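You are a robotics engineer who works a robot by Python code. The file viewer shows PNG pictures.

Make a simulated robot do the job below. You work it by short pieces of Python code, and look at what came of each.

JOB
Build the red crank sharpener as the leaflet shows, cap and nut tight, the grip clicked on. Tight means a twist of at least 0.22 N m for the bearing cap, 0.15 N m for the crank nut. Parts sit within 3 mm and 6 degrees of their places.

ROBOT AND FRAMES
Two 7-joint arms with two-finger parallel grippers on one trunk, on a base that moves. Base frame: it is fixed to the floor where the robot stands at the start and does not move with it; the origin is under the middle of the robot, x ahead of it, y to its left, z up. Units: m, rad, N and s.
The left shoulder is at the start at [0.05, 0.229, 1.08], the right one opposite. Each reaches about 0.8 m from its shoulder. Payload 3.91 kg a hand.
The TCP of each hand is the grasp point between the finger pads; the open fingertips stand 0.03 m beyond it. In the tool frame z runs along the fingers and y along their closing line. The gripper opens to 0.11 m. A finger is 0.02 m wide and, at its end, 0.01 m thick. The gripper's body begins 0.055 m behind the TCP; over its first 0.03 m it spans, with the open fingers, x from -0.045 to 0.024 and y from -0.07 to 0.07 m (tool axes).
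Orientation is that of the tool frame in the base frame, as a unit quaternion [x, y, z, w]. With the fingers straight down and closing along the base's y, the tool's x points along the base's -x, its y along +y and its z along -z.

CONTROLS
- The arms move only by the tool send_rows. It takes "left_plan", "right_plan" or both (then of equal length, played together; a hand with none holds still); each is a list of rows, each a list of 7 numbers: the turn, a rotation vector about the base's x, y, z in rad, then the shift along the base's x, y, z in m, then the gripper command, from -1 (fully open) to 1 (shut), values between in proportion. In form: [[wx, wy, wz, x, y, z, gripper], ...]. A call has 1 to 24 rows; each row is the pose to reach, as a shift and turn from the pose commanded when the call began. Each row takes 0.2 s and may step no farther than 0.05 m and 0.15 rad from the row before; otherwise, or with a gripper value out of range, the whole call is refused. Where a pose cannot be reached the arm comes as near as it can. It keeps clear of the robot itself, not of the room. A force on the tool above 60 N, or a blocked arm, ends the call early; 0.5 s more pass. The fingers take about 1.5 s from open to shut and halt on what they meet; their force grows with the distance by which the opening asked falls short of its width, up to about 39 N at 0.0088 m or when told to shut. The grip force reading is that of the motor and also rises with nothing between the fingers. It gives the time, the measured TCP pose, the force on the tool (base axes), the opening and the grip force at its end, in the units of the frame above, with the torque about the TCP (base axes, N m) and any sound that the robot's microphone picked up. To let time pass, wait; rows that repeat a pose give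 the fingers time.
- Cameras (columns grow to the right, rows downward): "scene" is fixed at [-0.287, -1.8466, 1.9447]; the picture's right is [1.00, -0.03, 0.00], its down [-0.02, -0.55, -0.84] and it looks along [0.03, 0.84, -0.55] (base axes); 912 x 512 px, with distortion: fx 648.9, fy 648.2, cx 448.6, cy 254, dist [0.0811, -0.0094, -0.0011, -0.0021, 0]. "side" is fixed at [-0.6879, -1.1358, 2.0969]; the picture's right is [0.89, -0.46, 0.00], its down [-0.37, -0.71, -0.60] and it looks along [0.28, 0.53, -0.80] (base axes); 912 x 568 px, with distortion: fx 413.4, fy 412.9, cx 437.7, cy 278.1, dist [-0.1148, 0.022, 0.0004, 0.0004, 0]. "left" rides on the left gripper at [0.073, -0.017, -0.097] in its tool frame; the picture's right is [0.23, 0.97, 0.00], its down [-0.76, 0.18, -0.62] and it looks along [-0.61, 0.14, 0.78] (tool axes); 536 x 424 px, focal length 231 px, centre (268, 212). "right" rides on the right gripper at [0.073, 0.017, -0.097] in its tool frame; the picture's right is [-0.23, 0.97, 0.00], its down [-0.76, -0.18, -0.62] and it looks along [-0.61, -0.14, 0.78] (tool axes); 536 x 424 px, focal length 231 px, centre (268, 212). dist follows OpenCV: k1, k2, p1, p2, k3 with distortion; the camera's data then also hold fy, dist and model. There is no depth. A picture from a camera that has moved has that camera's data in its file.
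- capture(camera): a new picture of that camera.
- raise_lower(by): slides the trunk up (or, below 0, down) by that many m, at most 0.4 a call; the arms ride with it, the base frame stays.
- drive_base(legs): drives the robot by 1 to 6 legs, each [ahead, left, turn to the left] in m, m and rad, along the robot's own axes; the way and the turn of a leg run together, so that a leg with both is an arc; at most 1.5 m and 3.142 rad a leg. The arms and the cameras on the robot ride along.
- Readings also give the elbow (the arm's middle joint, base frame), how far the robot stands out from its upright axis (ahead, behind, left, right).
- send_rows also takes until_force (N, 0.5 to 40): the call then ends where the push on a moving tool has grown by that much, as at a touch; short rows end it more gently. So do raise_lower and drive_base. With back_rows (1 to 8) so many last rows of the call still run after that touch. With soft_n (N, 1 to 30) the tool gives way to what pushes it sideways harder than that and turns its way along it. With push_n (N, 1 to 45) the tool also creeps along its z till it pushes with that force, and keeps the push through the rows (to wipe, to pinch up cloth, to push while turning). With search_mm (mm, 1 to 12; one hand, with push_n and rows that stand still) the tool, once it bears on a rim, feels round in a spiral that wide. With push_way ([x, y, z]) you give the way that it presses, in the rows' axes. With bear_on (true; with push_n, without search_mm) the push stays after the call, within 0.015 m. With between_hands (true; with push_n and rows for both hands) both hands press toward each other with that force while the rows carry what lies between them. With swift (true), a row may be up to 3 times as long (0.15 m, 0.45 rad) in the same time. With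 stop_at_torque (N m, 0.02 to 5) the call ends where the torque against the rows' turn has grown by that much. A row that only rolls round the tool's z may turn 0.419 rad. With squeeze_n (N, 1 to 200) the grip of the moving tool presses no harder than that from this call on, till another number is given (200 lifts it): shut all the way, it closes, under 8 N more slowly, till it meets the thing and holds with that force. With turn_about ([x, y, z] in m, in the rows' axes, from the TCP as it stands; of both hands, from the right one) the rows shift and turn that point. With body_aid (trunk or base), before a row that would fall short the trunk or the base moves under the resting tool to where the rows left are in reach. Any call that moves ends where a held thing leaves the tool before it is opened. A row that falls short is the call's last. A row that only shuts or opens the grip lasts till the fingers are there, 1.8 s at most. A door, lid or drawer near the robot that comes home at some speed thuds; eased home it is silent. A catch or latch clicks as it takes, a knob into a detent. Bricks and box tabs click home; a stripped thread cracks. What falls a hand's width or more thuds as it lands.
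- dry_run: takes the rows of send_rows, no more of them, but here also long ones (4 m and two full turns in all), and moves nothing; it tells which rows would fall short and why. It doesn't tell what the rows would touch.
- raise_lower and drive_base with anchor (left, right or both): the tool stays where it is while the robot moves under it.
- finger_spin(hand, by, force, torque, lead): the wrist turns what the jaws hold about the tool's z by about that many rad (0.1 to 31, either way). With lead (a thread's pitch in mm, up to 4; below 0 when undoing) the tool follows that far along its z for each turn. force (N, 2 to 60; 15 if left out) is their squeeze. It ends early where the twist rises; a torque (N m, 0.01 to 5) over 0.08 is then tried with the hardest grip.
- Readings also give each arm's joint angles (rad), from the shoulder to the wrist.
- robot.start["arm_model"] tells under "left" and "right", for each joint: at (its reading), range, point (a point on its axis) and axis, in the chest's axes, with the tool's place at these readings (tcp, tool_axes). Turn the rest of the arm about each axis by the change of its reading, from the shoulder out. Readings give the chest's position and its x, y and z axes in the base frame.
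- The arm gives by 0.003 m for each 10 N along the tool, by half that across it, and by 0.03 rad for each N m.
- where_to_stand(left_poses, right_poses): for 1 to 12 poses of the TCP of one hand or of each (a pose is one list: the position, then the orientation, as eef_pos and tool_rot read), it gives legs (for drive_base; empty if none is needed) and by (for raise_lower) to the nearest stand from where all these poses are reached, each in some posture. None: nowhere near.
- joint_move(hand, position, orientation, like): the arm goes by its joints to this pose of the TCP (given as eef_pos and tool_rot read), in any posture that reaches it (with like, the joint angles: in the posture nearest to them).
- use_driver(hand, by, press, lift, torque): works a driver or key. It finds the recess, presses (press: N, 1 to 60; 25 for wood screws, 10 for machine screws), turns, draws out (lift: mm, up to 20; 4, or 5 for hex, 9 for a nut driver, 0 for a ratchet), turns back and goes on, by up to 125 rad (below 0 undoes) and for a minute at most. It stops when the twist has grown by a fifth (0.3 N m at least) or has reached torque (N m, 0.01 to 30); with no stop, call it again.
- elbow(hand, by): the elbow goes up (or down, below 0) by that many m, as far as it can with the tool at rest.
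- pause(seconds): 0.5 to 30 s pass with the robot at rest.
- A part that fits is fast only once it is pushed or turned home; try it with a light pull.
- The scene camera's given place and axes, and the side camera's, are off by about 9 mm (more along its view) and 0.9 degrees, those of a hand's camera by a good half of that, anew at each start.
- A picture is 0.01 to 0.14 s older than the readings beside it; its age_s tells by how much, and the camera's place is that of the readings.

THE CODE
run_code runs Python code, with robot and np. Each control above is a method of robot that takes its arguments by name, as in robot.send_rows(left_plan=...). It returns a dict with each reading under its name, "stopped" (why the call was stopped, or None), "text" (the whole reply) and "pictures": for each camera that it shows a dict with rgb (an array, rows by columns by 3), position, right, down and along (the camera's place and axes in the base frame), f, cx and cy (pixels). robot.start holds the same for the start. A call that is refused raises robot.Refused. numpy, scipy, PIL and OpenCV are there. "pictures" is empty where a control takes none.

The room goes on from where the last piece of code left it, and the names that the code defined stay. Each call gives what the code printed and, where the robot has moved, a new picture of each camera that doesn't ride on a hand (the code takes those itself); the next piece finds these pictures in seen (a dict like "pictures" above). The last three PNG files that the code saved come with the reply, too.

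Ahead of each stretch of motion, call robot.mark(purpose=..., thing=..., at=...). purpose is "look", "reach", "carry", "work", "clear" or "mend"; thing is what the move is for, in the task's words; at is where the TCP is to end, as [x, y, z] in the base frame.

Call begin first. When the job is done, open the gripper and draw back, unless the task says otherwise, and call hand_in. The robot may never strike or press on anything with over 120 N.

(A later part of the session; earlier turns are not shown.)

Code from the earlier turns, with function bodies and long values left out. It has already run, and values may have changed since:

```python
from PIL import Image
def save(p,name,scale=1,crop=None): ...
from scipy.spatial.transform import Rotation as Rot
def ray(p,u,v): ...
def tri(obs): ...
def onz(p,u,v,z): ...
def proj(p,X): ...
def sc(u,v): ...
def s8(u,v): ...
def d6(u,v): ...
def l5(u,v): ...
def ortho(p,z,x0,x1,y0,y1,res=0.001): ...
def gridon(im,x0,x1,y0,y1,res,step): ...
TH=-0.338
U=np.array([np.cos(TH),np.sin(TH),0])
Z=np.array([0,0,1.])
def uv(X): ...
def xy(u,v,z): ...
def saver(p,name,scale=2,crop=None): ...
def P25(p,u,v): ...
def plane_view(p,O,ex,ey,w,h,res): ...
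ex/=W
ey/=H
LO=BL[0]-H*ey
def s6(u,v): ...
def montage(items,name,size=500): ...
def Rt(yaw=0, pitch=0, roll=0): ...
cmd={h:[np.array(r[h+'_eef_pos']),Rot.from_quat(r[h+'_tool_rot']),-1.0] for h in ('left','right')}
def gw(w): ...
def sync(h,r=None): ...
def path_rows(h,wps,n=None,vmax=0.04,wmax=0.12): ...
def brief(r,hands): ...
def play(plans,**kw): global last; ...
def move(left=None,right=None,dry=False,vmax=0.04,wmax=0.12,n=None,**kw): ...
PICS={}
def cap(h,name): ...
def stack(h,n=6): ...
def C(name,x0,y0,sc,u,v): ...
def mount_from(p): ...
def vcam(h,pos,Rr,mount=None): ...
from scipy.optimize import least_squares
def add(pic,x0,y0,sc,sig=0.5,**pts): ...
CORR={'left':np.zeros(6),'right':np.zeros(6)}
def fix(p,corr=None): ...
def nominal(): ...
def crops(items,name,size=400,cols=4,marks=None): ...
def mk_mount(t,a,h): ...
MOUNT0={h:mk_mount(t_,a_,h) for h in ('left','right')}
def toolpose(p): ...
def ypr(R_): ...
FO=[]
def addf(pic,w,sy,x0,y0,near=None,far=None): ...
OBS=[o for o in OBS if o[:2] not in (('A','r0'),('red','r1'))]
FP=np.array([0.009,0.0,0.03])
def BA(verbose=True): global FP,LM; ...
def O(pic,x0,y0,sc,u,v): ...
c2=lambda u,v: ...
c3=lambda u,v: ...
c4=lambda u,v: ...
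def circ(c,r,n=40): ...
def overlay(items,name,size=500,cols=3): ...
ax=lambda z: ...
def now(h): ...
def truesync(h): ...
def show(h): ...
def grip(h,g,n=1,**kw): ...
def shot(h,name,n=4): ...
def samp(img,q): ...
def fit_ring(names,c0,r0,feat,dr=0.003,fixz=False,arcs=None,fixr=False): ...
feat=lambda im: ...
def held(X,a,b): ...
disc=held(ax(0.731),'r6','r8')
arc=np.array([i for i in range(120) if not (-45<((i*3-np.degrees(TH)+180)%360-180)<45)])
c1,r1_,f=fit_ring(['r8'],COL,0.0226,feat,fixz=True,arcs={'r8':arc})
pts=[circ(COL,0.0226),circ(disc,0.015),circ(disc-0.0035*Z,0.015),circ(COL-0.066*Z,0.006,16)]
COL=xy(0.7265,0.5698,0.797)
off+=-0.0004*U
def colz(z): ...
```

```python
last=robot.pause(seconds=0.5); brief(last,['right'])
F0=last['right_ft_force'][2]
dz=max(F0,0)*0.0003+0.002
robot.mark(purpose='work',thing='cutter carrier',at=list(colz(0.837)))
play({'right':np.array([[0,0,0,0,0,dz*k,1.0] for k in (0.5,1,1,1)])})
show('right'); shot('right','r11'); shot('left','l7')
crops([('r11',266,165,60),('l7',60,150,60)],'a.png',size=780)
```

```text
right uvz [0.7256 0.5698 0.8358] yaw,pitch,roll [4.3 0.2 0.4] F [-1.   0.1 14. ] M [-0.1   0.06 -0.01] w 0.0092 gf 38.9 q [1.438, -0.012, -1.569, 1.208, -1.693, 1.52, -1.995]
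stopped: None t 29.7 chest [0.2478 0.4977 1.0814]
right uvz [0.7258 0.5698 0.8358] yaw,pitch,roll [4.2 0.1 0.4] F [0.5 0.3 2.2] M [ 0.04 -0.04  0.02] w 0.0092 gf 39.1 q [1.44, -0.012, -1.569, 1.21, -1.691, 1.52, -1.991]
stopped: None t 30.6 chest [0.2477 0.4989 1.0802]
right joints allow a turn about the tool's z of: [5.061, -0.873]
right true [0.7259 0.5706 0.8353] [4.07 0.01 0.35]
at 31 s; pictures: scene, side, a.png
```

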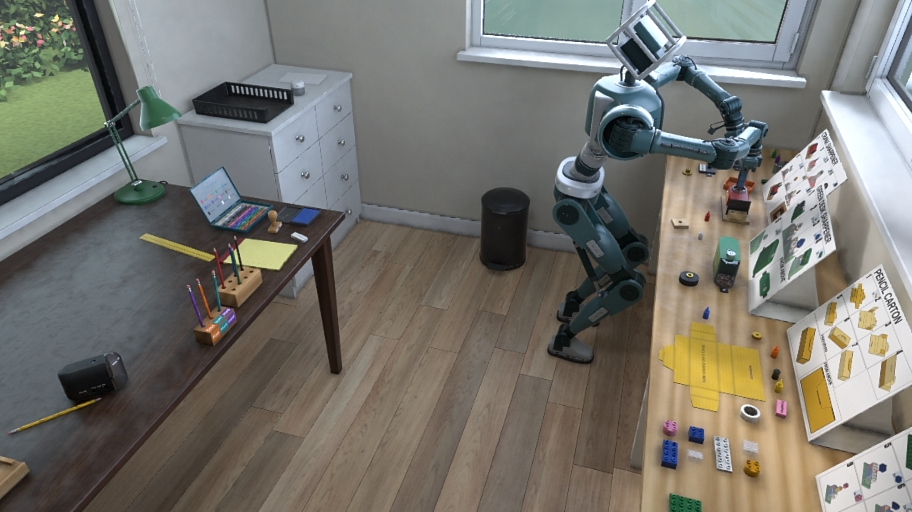

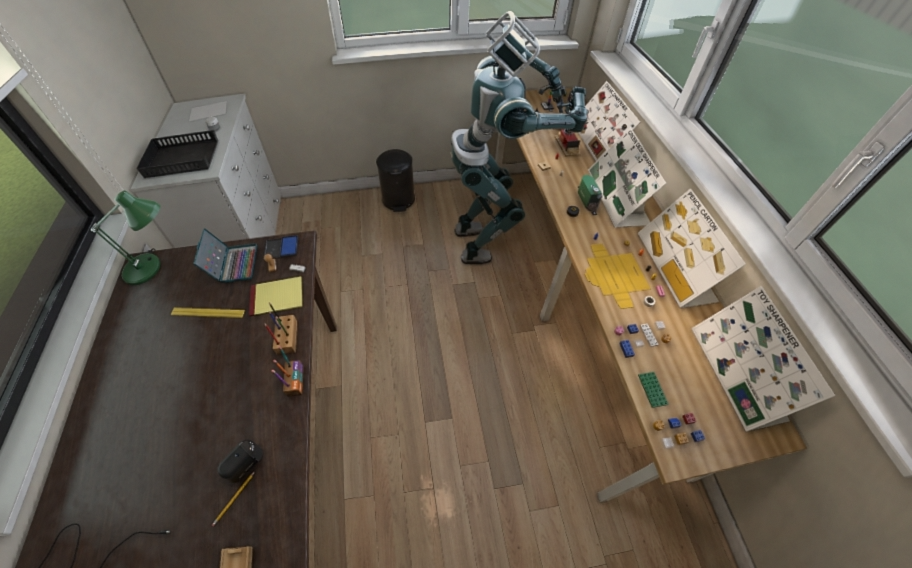

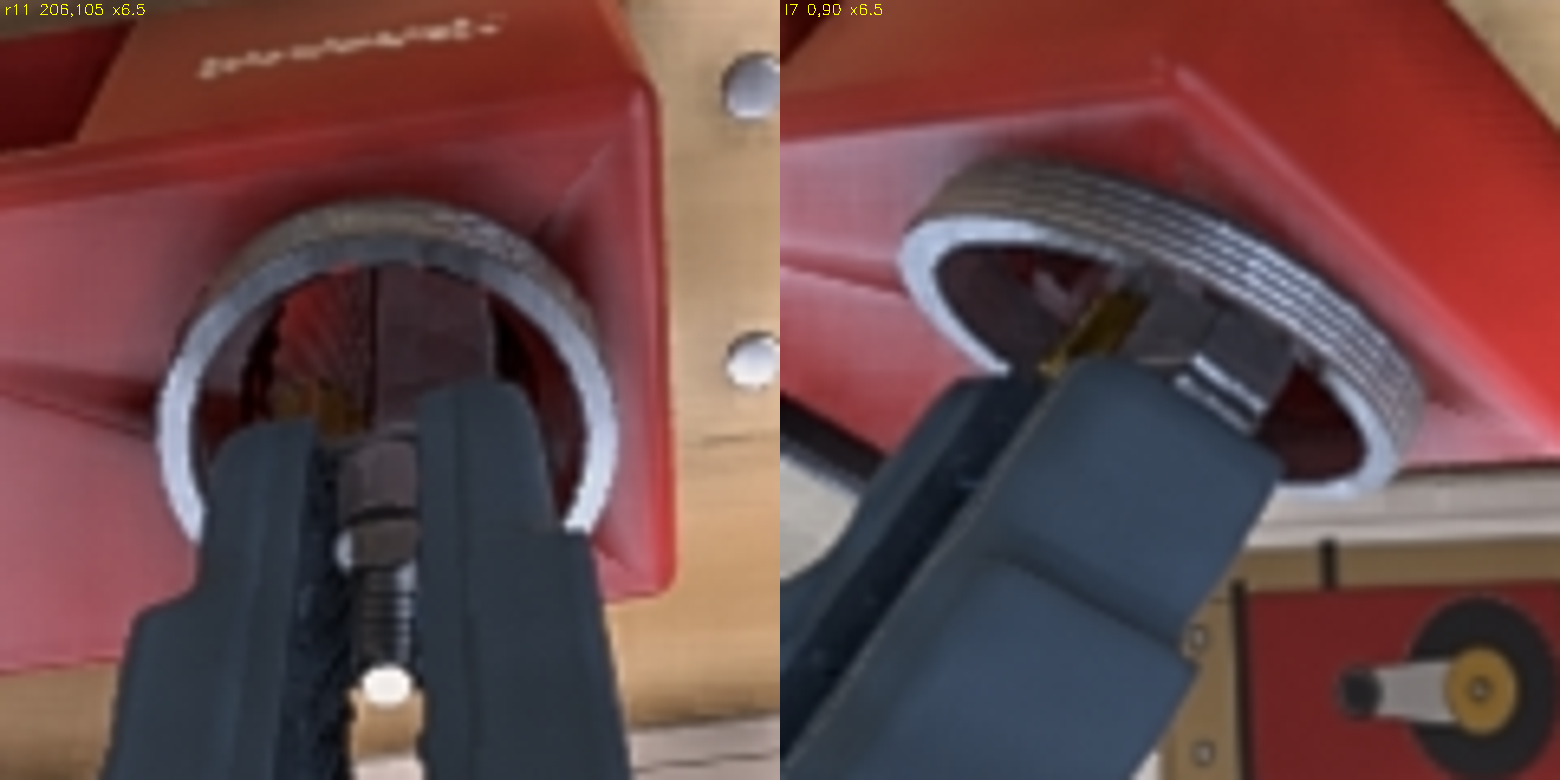

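```python
play({'right':np.array([[0,0,0,0,0,0.003*k,1.0] for k in (0.6,1,1,1)])})
show('right'); shot('right','r12'); shot('left','l8')
crops([('r12',266,165,60),('l8',60,150,60)],'a.png',size=780)
```

```text
right uvz [0.7258 0.5694 0.8376] yaw,pitch,roll [ 4.2 -0.   0.3] F [ 0.  -0.7 -1.1] M [ 0.04  0.01 -0.01] w 0.0092 gf 39.0 q [1.443, -0.009, -1.567, 1.211, -1.688, 1.525, -1.993]
stopped: None t 31.5 chest [0.2479 0.4989 1.0803]
right joints allow a turn about the tool's z of: [5.061, -0.873]
right true [0.7263 0.5696 0.8371] [ 4.22 -0.11  0.42]
at 32 s; pictures: scene, side, a.png
```

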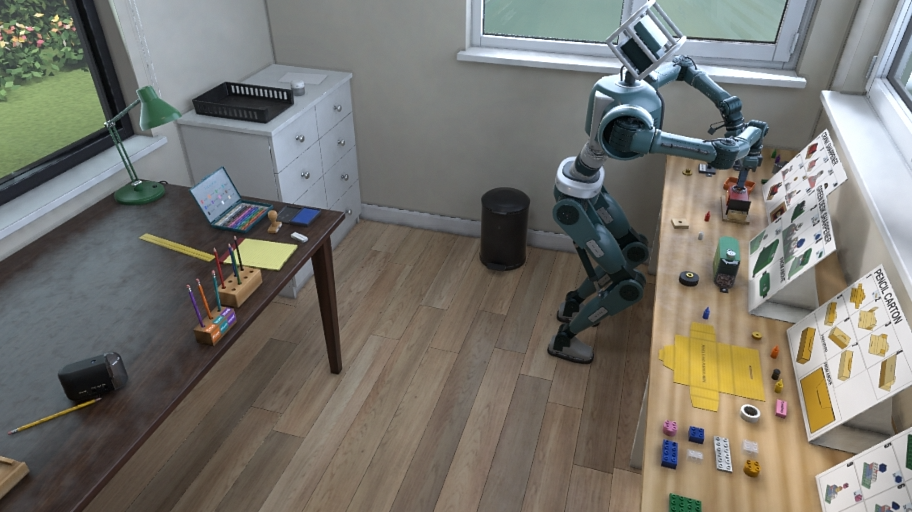

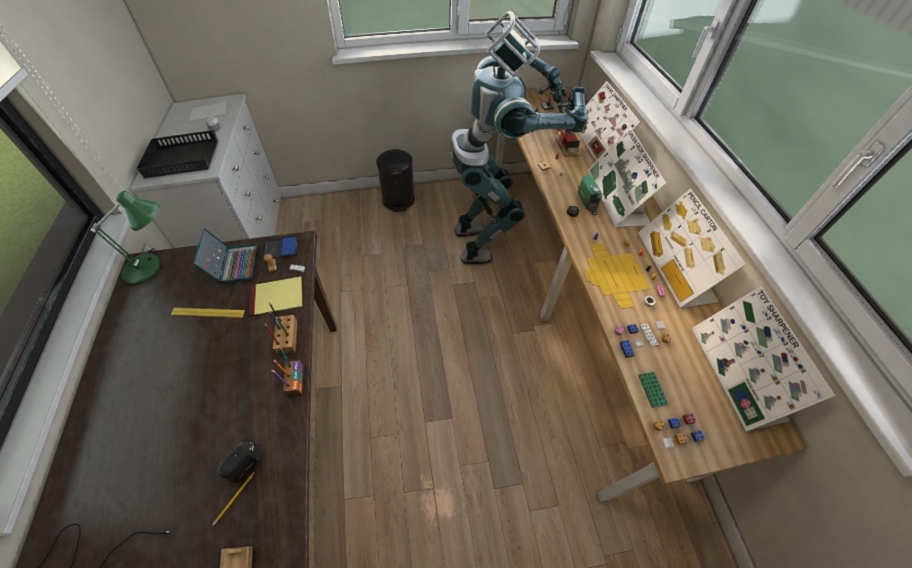

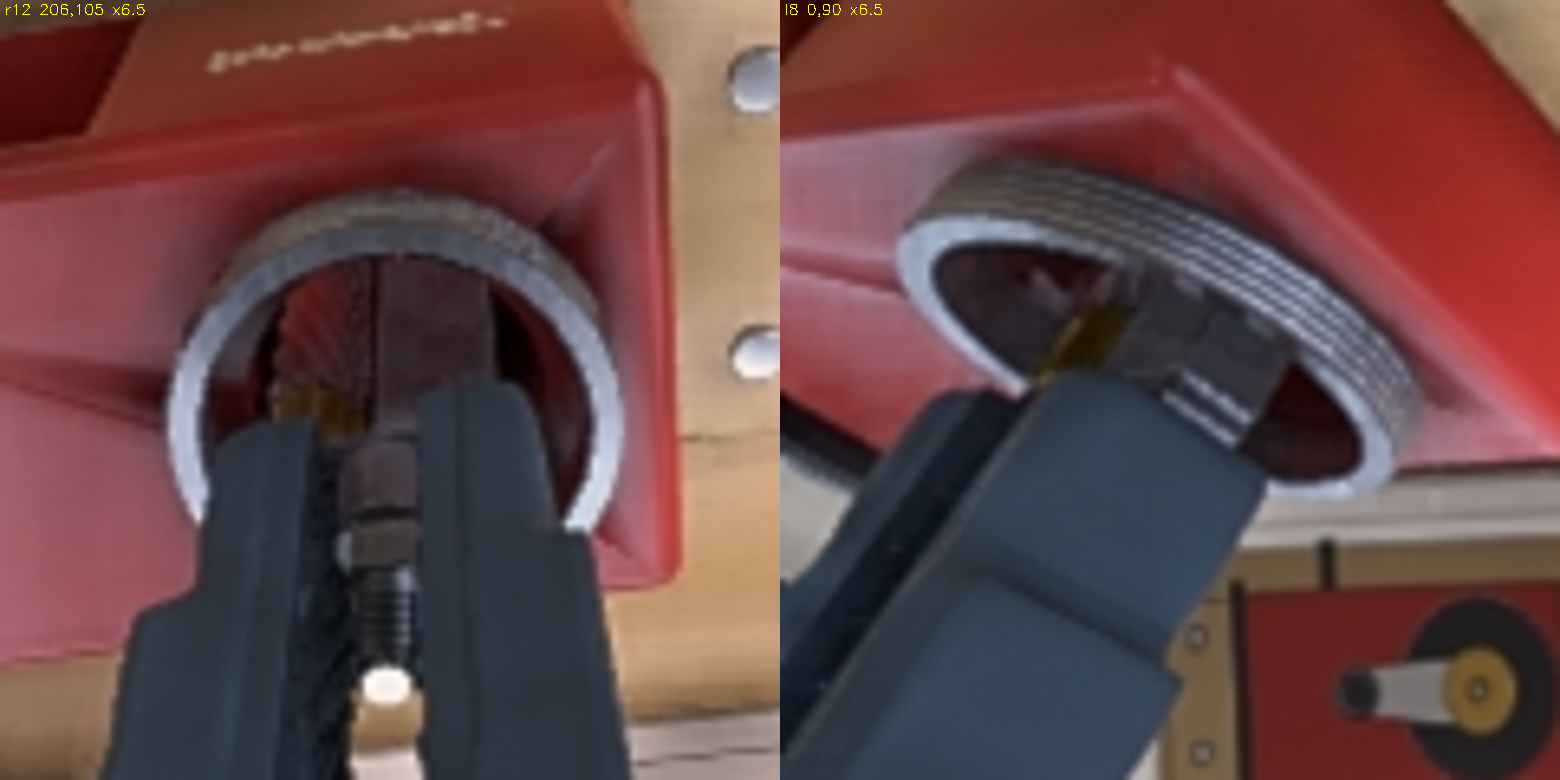

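```python
robot.mark(purpose='work',thing='cutter carrier',at=list(colz(0.835)))
play({'right':np.array([[0,0,0,0,0,-0.0015*k,1.0] for k in (1,2,3,4)])},until_force=5)
z0=show('right')
robot.mark(purpose='clear',thing='cutter carrier',at=list(colz(0.90)))
grip('right',gw(0.03))
shot('right','r13'); shot('left','l9')
truesync('right')
move(right=[(cmd['right'][0]+0.05*Z,Rt(4.3,0),gw(0.045))],vmax=0.02)
shot('right','r14'); shot('left','l10')
crops([('r13',266,165,60),('l9',60,150,60),('r14',266,135,50),('l10',60,160,60)],'a.png',size=700,cols=2)
```

```text
right uvz [0.727  0.5688 0.8348] yaw,pitch,roll [ 4.2 -0.   0.3] F [-0.   0.3  0.4] M [-0.01 -0.01  0.03] w 0.0092 gf 38.8 q [1.44, -0.01, -1.571, 1.21, -1.689, 1.522, -1.993]
stopped: stopped in row 4 (right hand): the force on the tool changed by as much as was asked; the commanded pose now lies on the row's line, as far along as the tool got t 32.9 chest [0.2478 0.4989 1.0802]
right joints allow a turn about the tool's z of: [5.061, -0.873]
stopped in row 4 (right hand): the force on the tool changed by as much as was asked; the commanded pose now lies on the row's line, as far along as the tool got
right true [0.7242 0.5686 0.8349] [ 4.2  -0.09  0.36]
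right uvz [0.727  0.5688 0.8349] yaw,pitch,roll [ 4.2 -0.   0.3] F [0.6 0.1 0. ] M [ 0.    0.   -0.02] w 0.0303 gf 0.0 q [1.44, -0.01, -1.571, 1.21, -1.689, 1.522, -1.993]
stopped: None t 33.7 chest [0.2478 0.4989 1.0803]
right joints allow a turn about the tool's z of: [5.061, -0.873]
right uvz [0.726  0.5697 0.8849] yaw,pitch,roll [4.3 0.1 0. ] F [-0.8 -0.3 -0.5] M [-0.01  0.02  0.  ] w 0.0449 gf 0.0 q [1.522, -0.007, -1.52, 1.23, -1.635, 1.6, -1.979]
stopped: None t 34.9 chest [0.2478 0.4989 1.0803]
right joints allow a turn about the tool's z of: [5.061, -0.873]
at 35 s; pictures: scene, side, a.png
```

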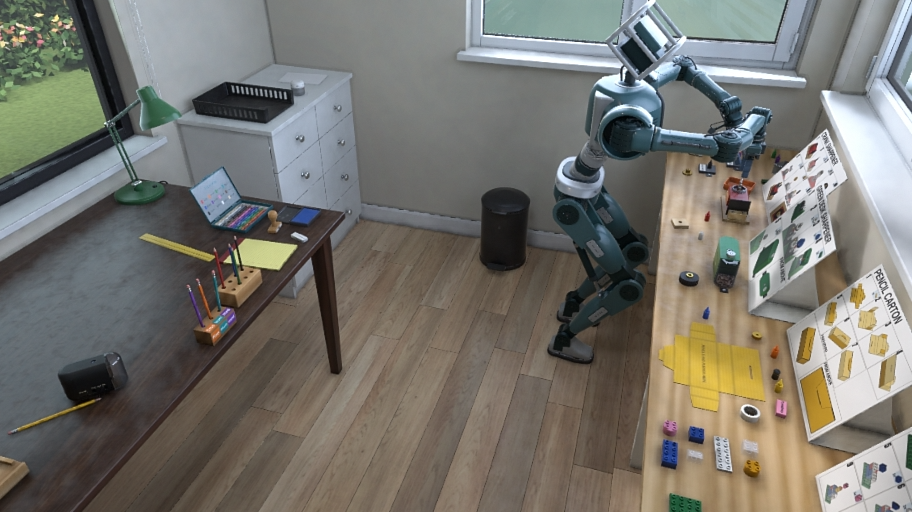

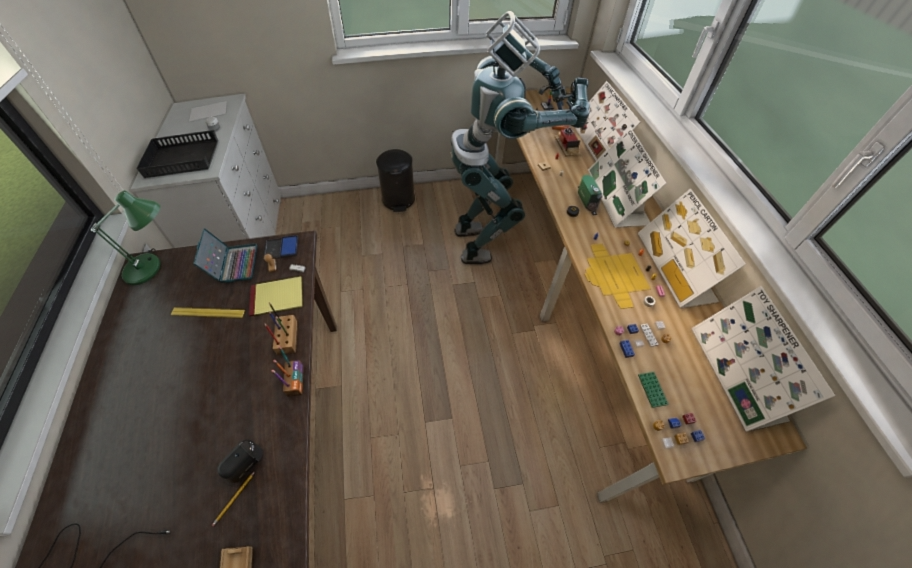

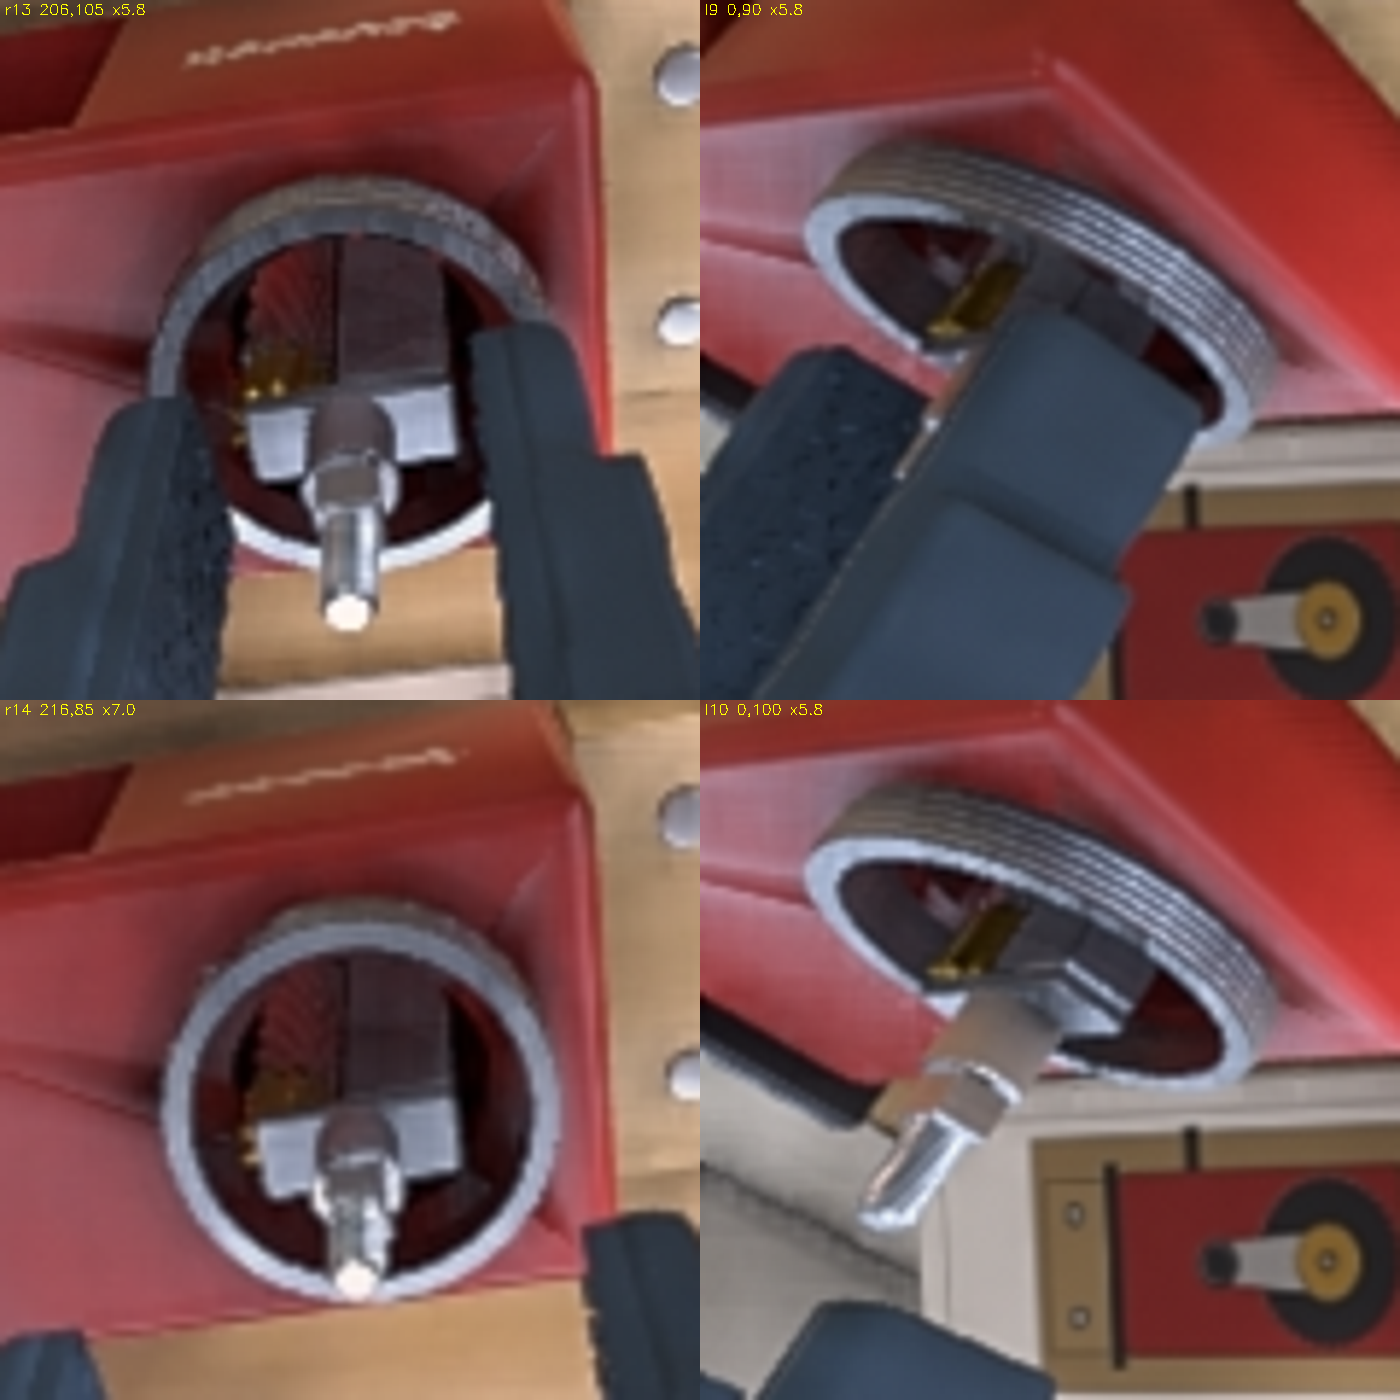

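```python
def pose_est(nm):
    p=PICS[nm]; P_,R_=toolpose(nm)
    return (P_+p['tcp'])/2, Rot.from_quat([R_.as_quat(),p['rot'].as_quat()]).mean()
POSE={}
def fix(p,corr=None,d=None):
    nm=p; p=PICS[p]
    P_,R_=POSE[nm] if (nm in POSE and d is None) else pose_est(nm)
    if d is not None: P_=P_+d[:3]; R_=Rot.from_rotvec(d[3:])*R_
    c=(corr or CORR)[p['hand']]; t,Rm=MOUNT0[p['hand']]; M=R_*Rm
    M2=(M*Rot.from_rotvec(c[3:])).as_matrix()
    q=dict(p); q['position']=P_+R_.apply(t)+M.apply(c[:3]); q['right'],q['down'],q['along']=M2.T; q['P']=P_; q['R']=R_
    return q
def blob(nm,X,rad=0.004,dark=False):
    p=fix(nm); c=proj(p,X)[0]; rp=rad*231/((X-p['position'])@p['along'])
    im=p['rgb'].astype(float); g=(im[...,2]-im[...,0]) if not dark else -im.sum(2)
    for _ in range(3):
        h=int(rp*1.7+2); x0,y0=int(round(c[0]))-h,int(round(c[1]))-h
        if x0<0 or y0<0 or x0+2*h>=536: return None
        w=g[y0:y0+2*h+1,x0:x0+2*h+1]; lo=np.percentile(w,30); hi=np.percentile(w,97); m=np.clip((w-lo)/(hi-lo),0,1); m=np.clip((m-0.25)/0.5,0,1)
        yy,xx=np.mgrid[:2*h+1,:2*h+1]; c=np.array([x0+(m*xx).sum()/m.sum(),y0+(m*yy).sum()/m.sum()])
    return c
OBS=[o for o in OBS if o[0] not in ('col','S3','S4') or (o[0]!='col' and o[1] in ('r2','l0'))]
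for nm in ('l1','l3','l10','r8','r9','r13','r14'):
    for k in ('S3','S4'):
        c=blob(nm,LM[k]); print(nm,k,c,proj(fix(nm),LM[k])[0]); OBS.append((k,nm,c[0],c[1],0.3))
for nm in ('r1','r2','l1','l3','l0','r8','r14','l10'):
    c1,r1_,f=fit_ring([nm],COL,0.0226,feat,fixz=True,arcs={'r8':arc}); q=proj(fix(nm),c1)[0]; print(nm,uv(c1),r1_); OBS.append(('col',nm,q[0],q[1],0.25))
add('r13',206,105,700/120,0.3,tip2=(349,612)); add('r14',216,85,7,0.3,tip2=(356,578)); add('l10',0,100,700/120,0.4,tip2=(187,517))
from scipy.sparse import lil_matrix
def BA(verbose=True):
    global LM,FP
    names=sorted({o[0] for o in OBS if sum(x[0]==o[0] for x in OBS)>1})
    X0=np.array([tri([(fix(o[1]),o[2],o[3]) for o in OBS if o[0]==n])[0] for n in names])
    obs=[o for o in OBS if o[0] in names]; pics=sorted({o[1] for o in obs}|{f[0] for f in FO}); nX=3*len(names)
    B0={k:pose_est(k) for k in pics}
    oi={k:[i for i,o in enumerate(obs) if o[1]==k] for k in pics}; li=np.array([names.index(o[0]) for o in obs]); ouv=np.array([o[2:4] for o in obs]); osg=np.array([o[4] for o in obs])
    def res(x):
        corr={'left':x[:6],'right':x[6:12]}; a,dl,zt=x[12:15]; X=x[15:15+nX].reshape(-1,3); D=x[15+nX:].reshape(-1,6)
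        r_=np.zeros((len(obs),2)); f_=[]; F={}
        for j,k in enumerate(pics):
            h=PICS[k]['hand']; P_=B0[k][0]+D[j,:3]; R_=Rot.from_rotvec(D[j,3:])*B0[k][1]; t,Rm=MOUNT0[h]; M=R_*Rm; c=corr[h]; M2=(M*Rot.from_rotvec(c[3:])).as_matrix()
            q=dict(position=P_+R_.apply(t)+M.apply(c[:3]),right=M2[:,0],down=M2[:,1],along=M2[:,2],f=231.1,cx=268.,cy=212.,P=P_,R=R_); F[k]=q
            if oi[k]: r_[oi[k]]=(proj(q,X[li[oi[k]]])-ouv[oi[k]])/osg[oi[k],None]
        for f in FO: f_.append((proj(F[f[0]],F[f[0]]['P']+F[f[0]]['R'].apply([f[2]*a,f[3]*(f[1]/2+dl),zt]))[0]-f[4:6])/0.35)
        return np.r_[np.ravel(r_),np.ravel(f_),x[:12]/np.tile([.004]*3+[.007]*3,2),(zt-0.03)/0.0005,dl/0.0005,(D/([.0005]*3+[.001]*3)).ravel()]
    s=least_squares(res,np.r_[CORR['left'],CORR['right'],FP,X0.ravel(),np.zeros(6*len(pics))],loss='soft_l1',f_scale=1.5,x_scale=0.001,max_nfev=12)
    CORR['left']=s.x[:6]; CORR['right']=s.x[6:12]; FP=s.x[12:15]; LM=dict(zip(names,s.x[15:15+nX].reshape(-1,3)))
    D=s.x[15+nX:].reshape(-1,6)
    for j,k in enumerate(pics): POSE[k]=(B0[k][0]+D[j,:3],Rot.from_rotvec(D[j,3:])*B0[k][1])
    cov=np.linalg.inv(s.jac.T@s.jac); sd=np.sqrt(np.diag(cov))
    print('corr L',s.x[:6],'\n  sd',sd[:6],'\ncorr R',s.x[6:12],'\n  sd',sd[6:12],'\nfinger',FP,'pose rms',np.sqrt((D**2).mean(0)))
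    rr=s.fun[:2*len(obs)].reshape(-1,2); print('rms',np.sqrt((rr**2).mean()),'finger rms',np.sqrt((s.fun[2*len(obs):2*len(obs)+2*len(FO)]**2).mean()))
    for o,e in zip(obs,rr):
        if np.linalg.norm(e)>2.2: print('  big',o[:2],e*o[4])
    for i,n in enumerate(names):
        if verbose is True or n in verbose: print(n,uv(LM[n]),sd[15+3*i:18+3*i])
import time; t0=time.time(); BA(['tip','tip2','col','S3','S4','caph','A','BL','gsr']); print(time.time()-t0)
print('knee',uv(onz(fix('r2'),670/2.5,55/2.5,0.41)),uv(onz(fix('r2'),625/2.5,60/2.5,0.41)))
for u,v in ((475,147),(499,149)): print('leg foot',uv(onz(fix('r0'),u/2,v/2,0)))
for u,v in ((427,223),(477,228)): print('leg upper (at u=.49)',[uv(o+d*(0.49-o@U)/(d@U)) for o,d in [ray(fix('r0'),u/2,v/2)]])
im=plane_view(PICS['l1'],LO+0.315*ex+0.03*ey,ex,ey,0.10,0.09,0.0001); Image.fromarray(im).save('a.png')
```

```text
l1 S3 [255.2621  40.9699] [255.0939  40.7336]
l1 S4 [251.0342  68.4592] [250.8616  68.3038]
l3 S3 [113.1967  83.97  ] [112.7832  84.0359]
l3 S4 [142.9626 121.3425] [142.7889 121.2596]
l10 S3 [113.3667  83.79  ] [113.0325  82.8969]
l10 S4 [143.1599 121.3297] [143.0136 120.3285]
r8 S3 [308.3528  90.5372] [308.8232  90.5594]
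r8 S4 [309.5831 124.6166] [310.2039 124.5643]
r9 S3 [321.7986 118.1691] [322.366  118.2018]
r9 S4 [321.6752 160.0465] [322.7641 160.234 ]
r13 S3 [322.6854 117.7641] [323.8968 118.2691]
r13 S4 [322.4536 159.7096] [324.136  160.3875]
r14 S3 [313.5535 101.4924] [313.891  101.4883]
r14 S4 [314.3476 138.1218] [314.9699 138.439 ]
r1 [0.7272 0.569  0.797 ] 0.02258674540571802
r2 [0.7262 0.5696 0.797 ] 0.022607397902211952
l1 [0.7265 0.5707 0.797 ] 0.022797473153547406
l3 [0.7263 0.5705 0.797 ] 0.022404263664323496
l0 [0.7264 0.5697 0.797 ] 0.022653677951499075
r8 [0.7263 0.5698 0.797 ] 0.022794028203855295
r14 [0.7261 0.5702 0.797 ] 0.022609324427083705
l10 [0.7273 0.5695 0.797 ] 0.022515682599064647
corr L [ 0.004  -0.004   0.0017  0.0025 -0.0002  0.0053] 
  sd [0.0003 0.0004 0.0006 0.0015 0.0015 0.0012] 
corr R [ 0.0018  0.0004 -0.0076 -0.0033 -0.     -0.0086] 
  sd [0.0002 0.0004 0.0006 0.0017 0.0012 0.001 ] 
finger [0.0096 0.001  0.0298] pose rms [0.0002 0.0003 0.0003 0.0003 0.0003 0.0002]
rms 0.6450640006128515 finger rms 0.9713215020166301
  big ('BL', 'r1') [-0.5817 -1.4975]
  big ('BR', 'r3') [-0.1932 -1.356 ]
  big ('BR', 'l3') [0.008  1.5272]
A [0.5171 0.3442 0.7286] [0.0004 0.0004 0.0011]
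BL [0.8346 0.766  0.7201] [0.0011 0.0006 0.0013]
S3 [0.7089 0.6168 0.7518] [0.0003 0.0003 0.0007]
S4 [0.7449 0.6166 0.752 ] [0.0004 0.0003 0.0007]
caph [0.5651 0.0173 0.742 ] [0.0006 0.0012 0.0015]
col [0.7266 0.5698 0.7971] [0.0003 0.0003 0.0007]
gsr [0.6707 0.1894 0.7216] [0.0007 0.0011 0.0018]
tip [0.5346 0.3742 0.83  ] [0.0003 0.0003 0.0008]
tip2 [0.727  0.5694 0.836 ] [0.0004 0.0003 0.0007]
5.781191110610962
knee [0.4604 0.3481 0.41  ] [0.4551 0.3095 0.41  ]
leg foot [ 0.5082 -0.1636  0.    ]
leg foot [ 0.5059 -0.112   0.    ]
leg upper (at u=.49) [array([ 0.49  , -0.1481,  0.6289])]
leg upper (at u=.49) [array([ 0.49  , -0.0951,  0.6251])]
at 35 s; pictures: a.png
```

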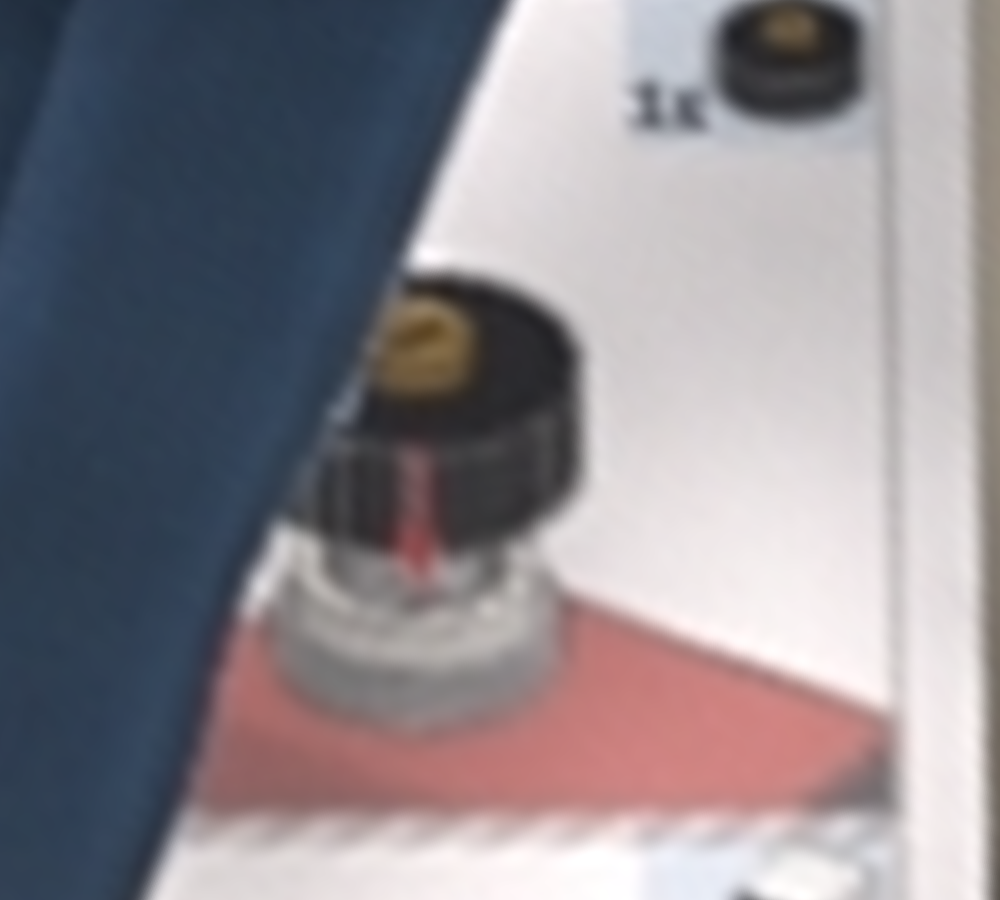

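```python
COL=LM['col'].copy(); TIP=LM['tip2'].copy()
def drive_to(u,v,**kw):
    global last
    ch=np.array(last['chest position']); hx=last['robot x, y, heading']
    A_=np.array(last['chest axes']); hd=hx[2]
    goal=xy(u,v,0)[:2]-(ch[:2]*0.7+np.array(hx[:2])*0.3); w=TH-hd
    c,s=np.cos(-hd),np.sin(-hd); g=np.array([[c,-s],[s,c]])@goal
    if abs(w)<0.02: w=0.0
    last=robot.drive_base(legs=[[float(g[0]),float(g[1]),float(w)]],**kw)
    for h in ('left','right'): resync(h)
    brief(last,['left','right']); print(last['robot x, y, heading'])
    return last
def resync(h):
    P_,R_=now(h); cmd[h][0]=(P_+np.array(last[h+'_eef_pos']))/2; cmd[h][1]=Rot.from_quat([R_.as_quat(),last[h+'_tool_rot']]).mean()
Rw=[(xy(0.72,0.48,0.915),Rt(3,0)),(xy(0.72,0.13,0.915),Rt(0,0),gw(0.062))]
Lw=[(xy(0.70,0.71,0.895),Rt(-14,15)),(xy(0.63,0.60,0.915),Rt(0,0),gw(0.078))]
d=move(left=Lw,right=Rw,dry=True)
if 'every row' in d['text']:
    robot.mark(purpose='reach',thing='ring gear',at=list(xy(0.67,-0.40,0.915)))
    move(left=Lw,right=Rw)
    shot('left','l11'); shot('right','r15')
    drive_to(0.20,-0.03)
    shot('left','l12'); shot('right','r16')
    saver(PICS['l12'],'l.png',2); saver(PICS['r16'],'r.png',2); saver(PICS['l11'],'a.png',2)
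```

```text
14 rows: every row is in reach
left uvz [0.6297 0.599  0.9148] yaw,pitch,roll [-0.3  0.  -0.1] F [0.2 0.3 0.2] M [-0.01 -0.03 -0.02] w 0.0775 gf 0.0 q [1.805, 0.609, -1.754, 2.028, -1.419, 1.442, -1.752]
right uvz [0.7219 0.1306 0.9144] yaw,pitch,roll [ 0.   0.  -0.2] F [ 0.  -0.1  0.7] M [-0.02 -0.01 -0.03] w 0.0622 gf 0.1 q [1.506, 1.117, -1.415, 1.641, -1.599, 1.67, -2.621]
stopped: None t 38.2 chest [0.2487 0.5008 1.0811]
left joints allow a turn about the tool's z of: [1.222, -5.061]
right joints allow a turn about the tool's z of: [5.585, -0.349]
left uvz [0.5807 0.0689 0.9149] yaw,pitch,roll [-0.4 -0.1 -0.1] F [-0.  -0.2 -0.3] M [ 0.02 -0.02 -0.01] w 0.0775 gf 0.0 q [1.803, 0.609, -1.752, 2.026, -1.419, 1.442, -1.756]
right uvz [ 0.6691 -0.4019  0.9152] yaw,pitch,roll [-0.3  0.3 -0.3] F [ 0.2 -0.7 -0.2] M [-0.02 -0.03  0.  ] w 0.0622 gf 0.0 q [1.506, 1.117, -1.415, 1.642, -1.599, 1.67, -2.62]
stopped: None t 43.4 chest [ 0.1984 -0.0295  1.0824]
[0.1786, -0.0949, -0.342]
at 43 s; pictures: scene, side, l.png, r.png, a.png
```

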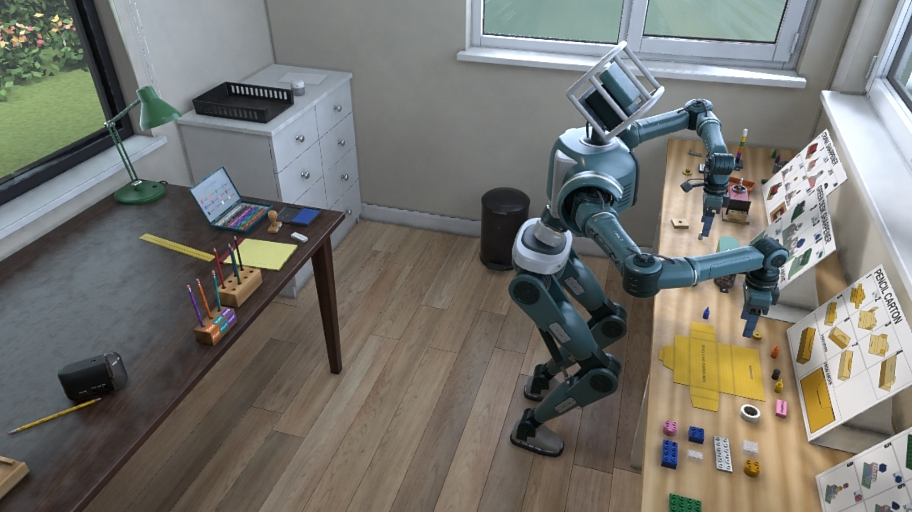

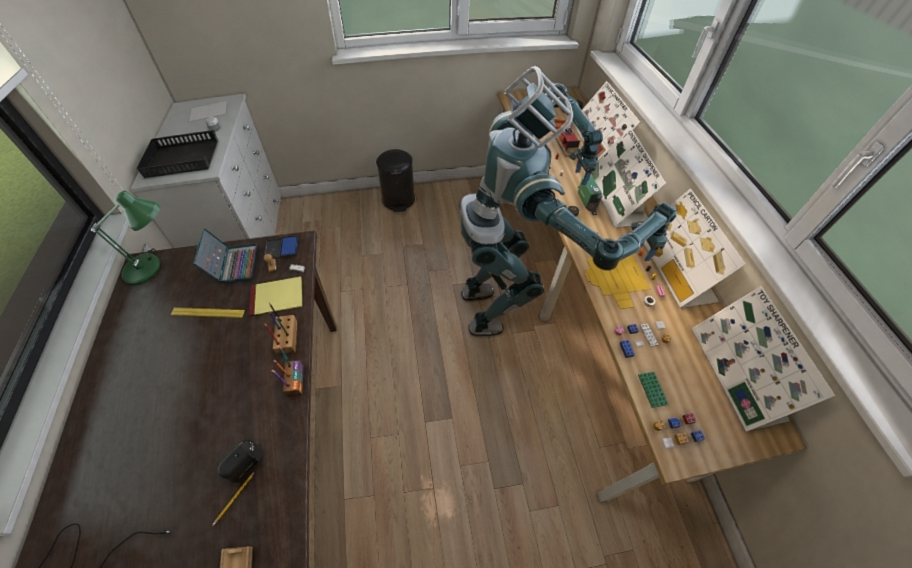

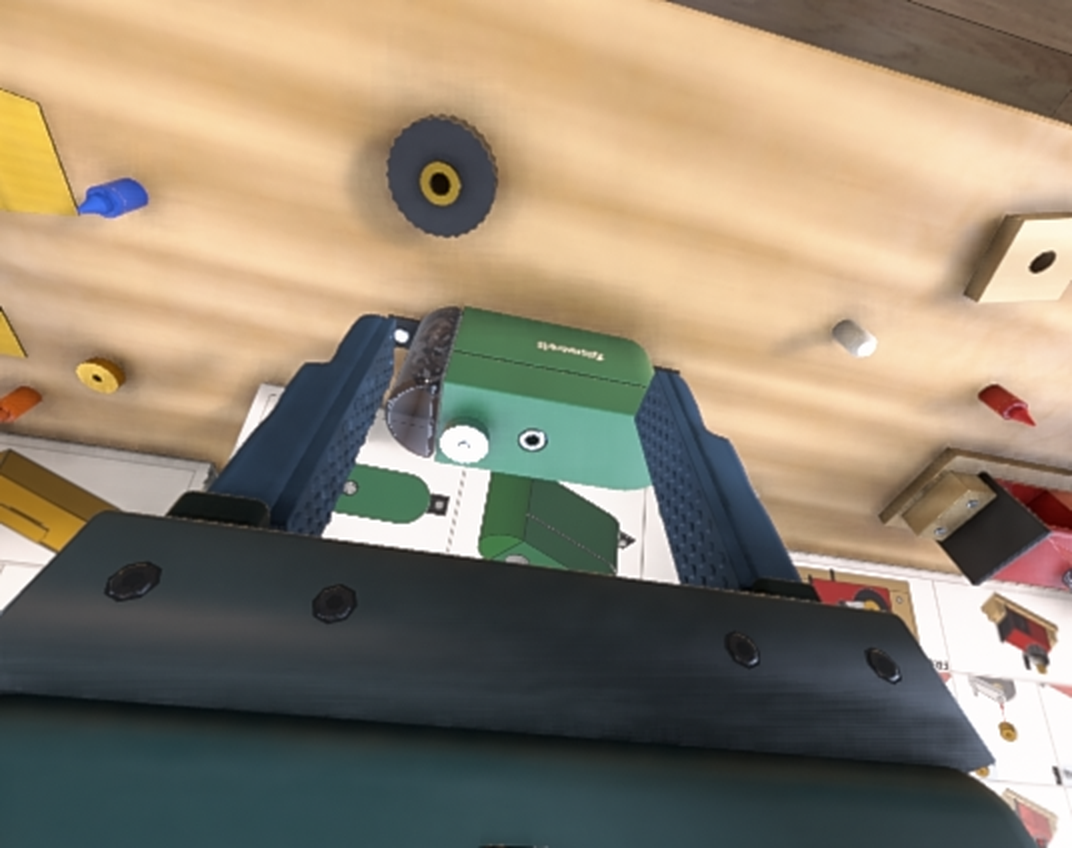

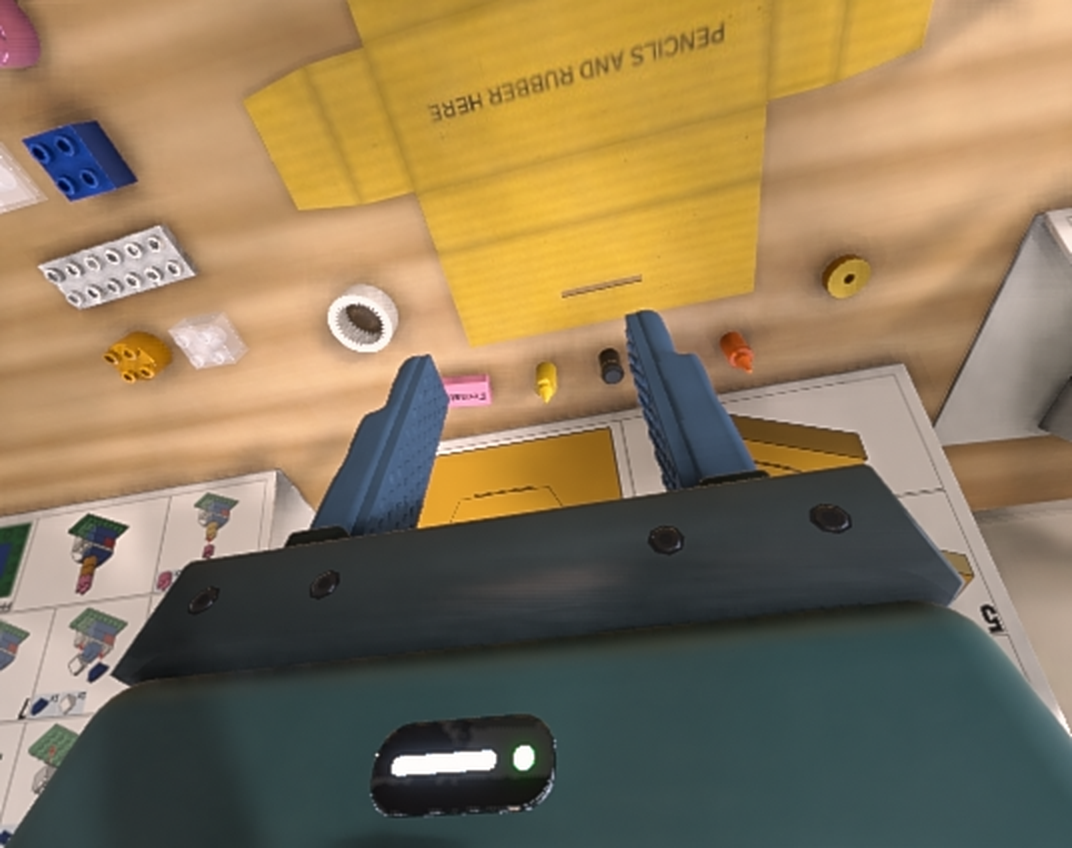

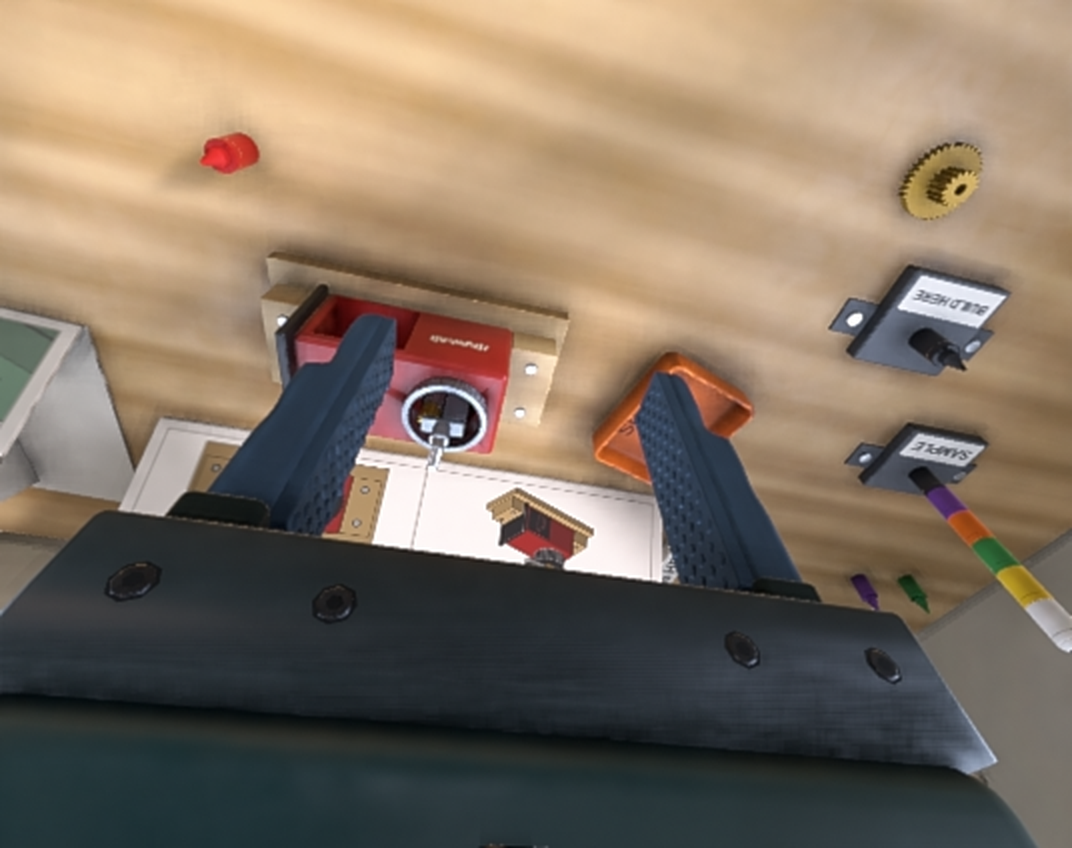

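```python
add('l12',0,0,2,0.5,caph=(440,184),gh=(533,440),gk=(464,443),gsl=(401,336),nut=(99,376),wh=(864,345),red=(1034,424))
add('r16',0,0,2,0.5,nut=(849,279),rg=(360,321),grip=(611,374))
add('r0',0,0,2,0.6,rg=(72,404),grip=(238,471))
add('l11',0,0,2,0.5,red=(201,162),S1=(282,321),ss=(864,457),GL=(88,325),BR=(161,419))
for k in ('S3','S4'):
    c=blob('l11',LM[k]); OBS.append((k,'l11',c[0],c[1],0.3))
BA(['caph','nut','rg','grip','gsl','gsr','col'])
wf=lambda im: im[...,2]
c,r_,f=fit_ring(['r16','r0'],LM['rg'],0.018,wf,dr=0.004); print('ring gear',uv(c),r_); RG=c
c1,r1_,f=fit_ring(['r16'],np.r_[RG[:2],0.736],0.018,wf,dr=0.004,fixz=True); print('ring gear',uv(c1),r1_)
ch=LM['caph']
overlay([('r16',RG,24,[circ(RG,0.0205),circ(RG,0.0155),circ(np.r_[RG[:2],0.72],0.0205)]),('l12',ch,36,[circ(ch,0.009),circ(ch-0.004*Z,0.0275),circ(np.r_[ch[:2],0.72],0.0275)]),('r2',ch,36,[circ(ch,0.009),circ(ch-0.004*Z,0.0275),circ(np.r_[ch[:2],0.72],0.0275)]),('r0',RG,20,[circ(RG,0.0205),circ(RG,0.0155),circ(np.r_[RG[:2],0.72],0.0205)])],'a.png',size=700,cols=2)
```

```text
corr L [ 0.004  -0.004   0.0017  0.0018 -0.0001  0.0055] 
  sd [0.0002 0.0004 0.0005 0.0014 0.0013 0.001 ] 
corr R [ 0.0017  0.0004 -0.0075 -0.0032  0.0006 -0.0089] 
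  sd [0.0002 0.0004 0.0006 0.0015 0.0011 0.0008] 
finger [0.0096 0.001  0.0298] pose rms [0.0003 0.0003 0.0003 0.0003 0.0003 0.0002]
rms 0.7149201154061545 finger rms 0.9893286739195337
  big ('BL', 'r1') [-0.6077 -1.3515]
  big ('red', 'r3') [1.1408 0.4444]
  big ('BR', 'r3') [-0.0084 -1.2588]
  big ('BR', 'l3') [-0.0209  1.6259]
  big ('wh', 'l12') [0.0111 1.3145]
  big ('GL', 'l11') [-1.1227  1.3922]
caph [0.5656 0.0173 0.7419] [0.0005 0.0007 0.0012]
col [0.7265 0.5698 0.7971] [0.0003 0.0003 0.0006]
grip [ 0.7807 -0.3715  0.7356] [0.0018 0.0012 0.0027]
gsl [ 0.67   -0.0039  0.7229] [0.0015 0.0015 0.0029]
gsr [0.6708 0.1896 0.7217] [0.0007 0.0011 0.0017]
nut [ 0.7469 -0.2137  0.7269] [0.0007 0.0007 0.001 ]
rg [ 0.7042 -0.5335  0.7291] [0.0011 0.0028 0.0037]
ring gear [ 0.706  -0.533   0.7323] 0.018036968130493467
ring gear [ 0.7042 -0.5313  0.736 ] 0.017844745803790633
at 43 s; pictures: a.png
```

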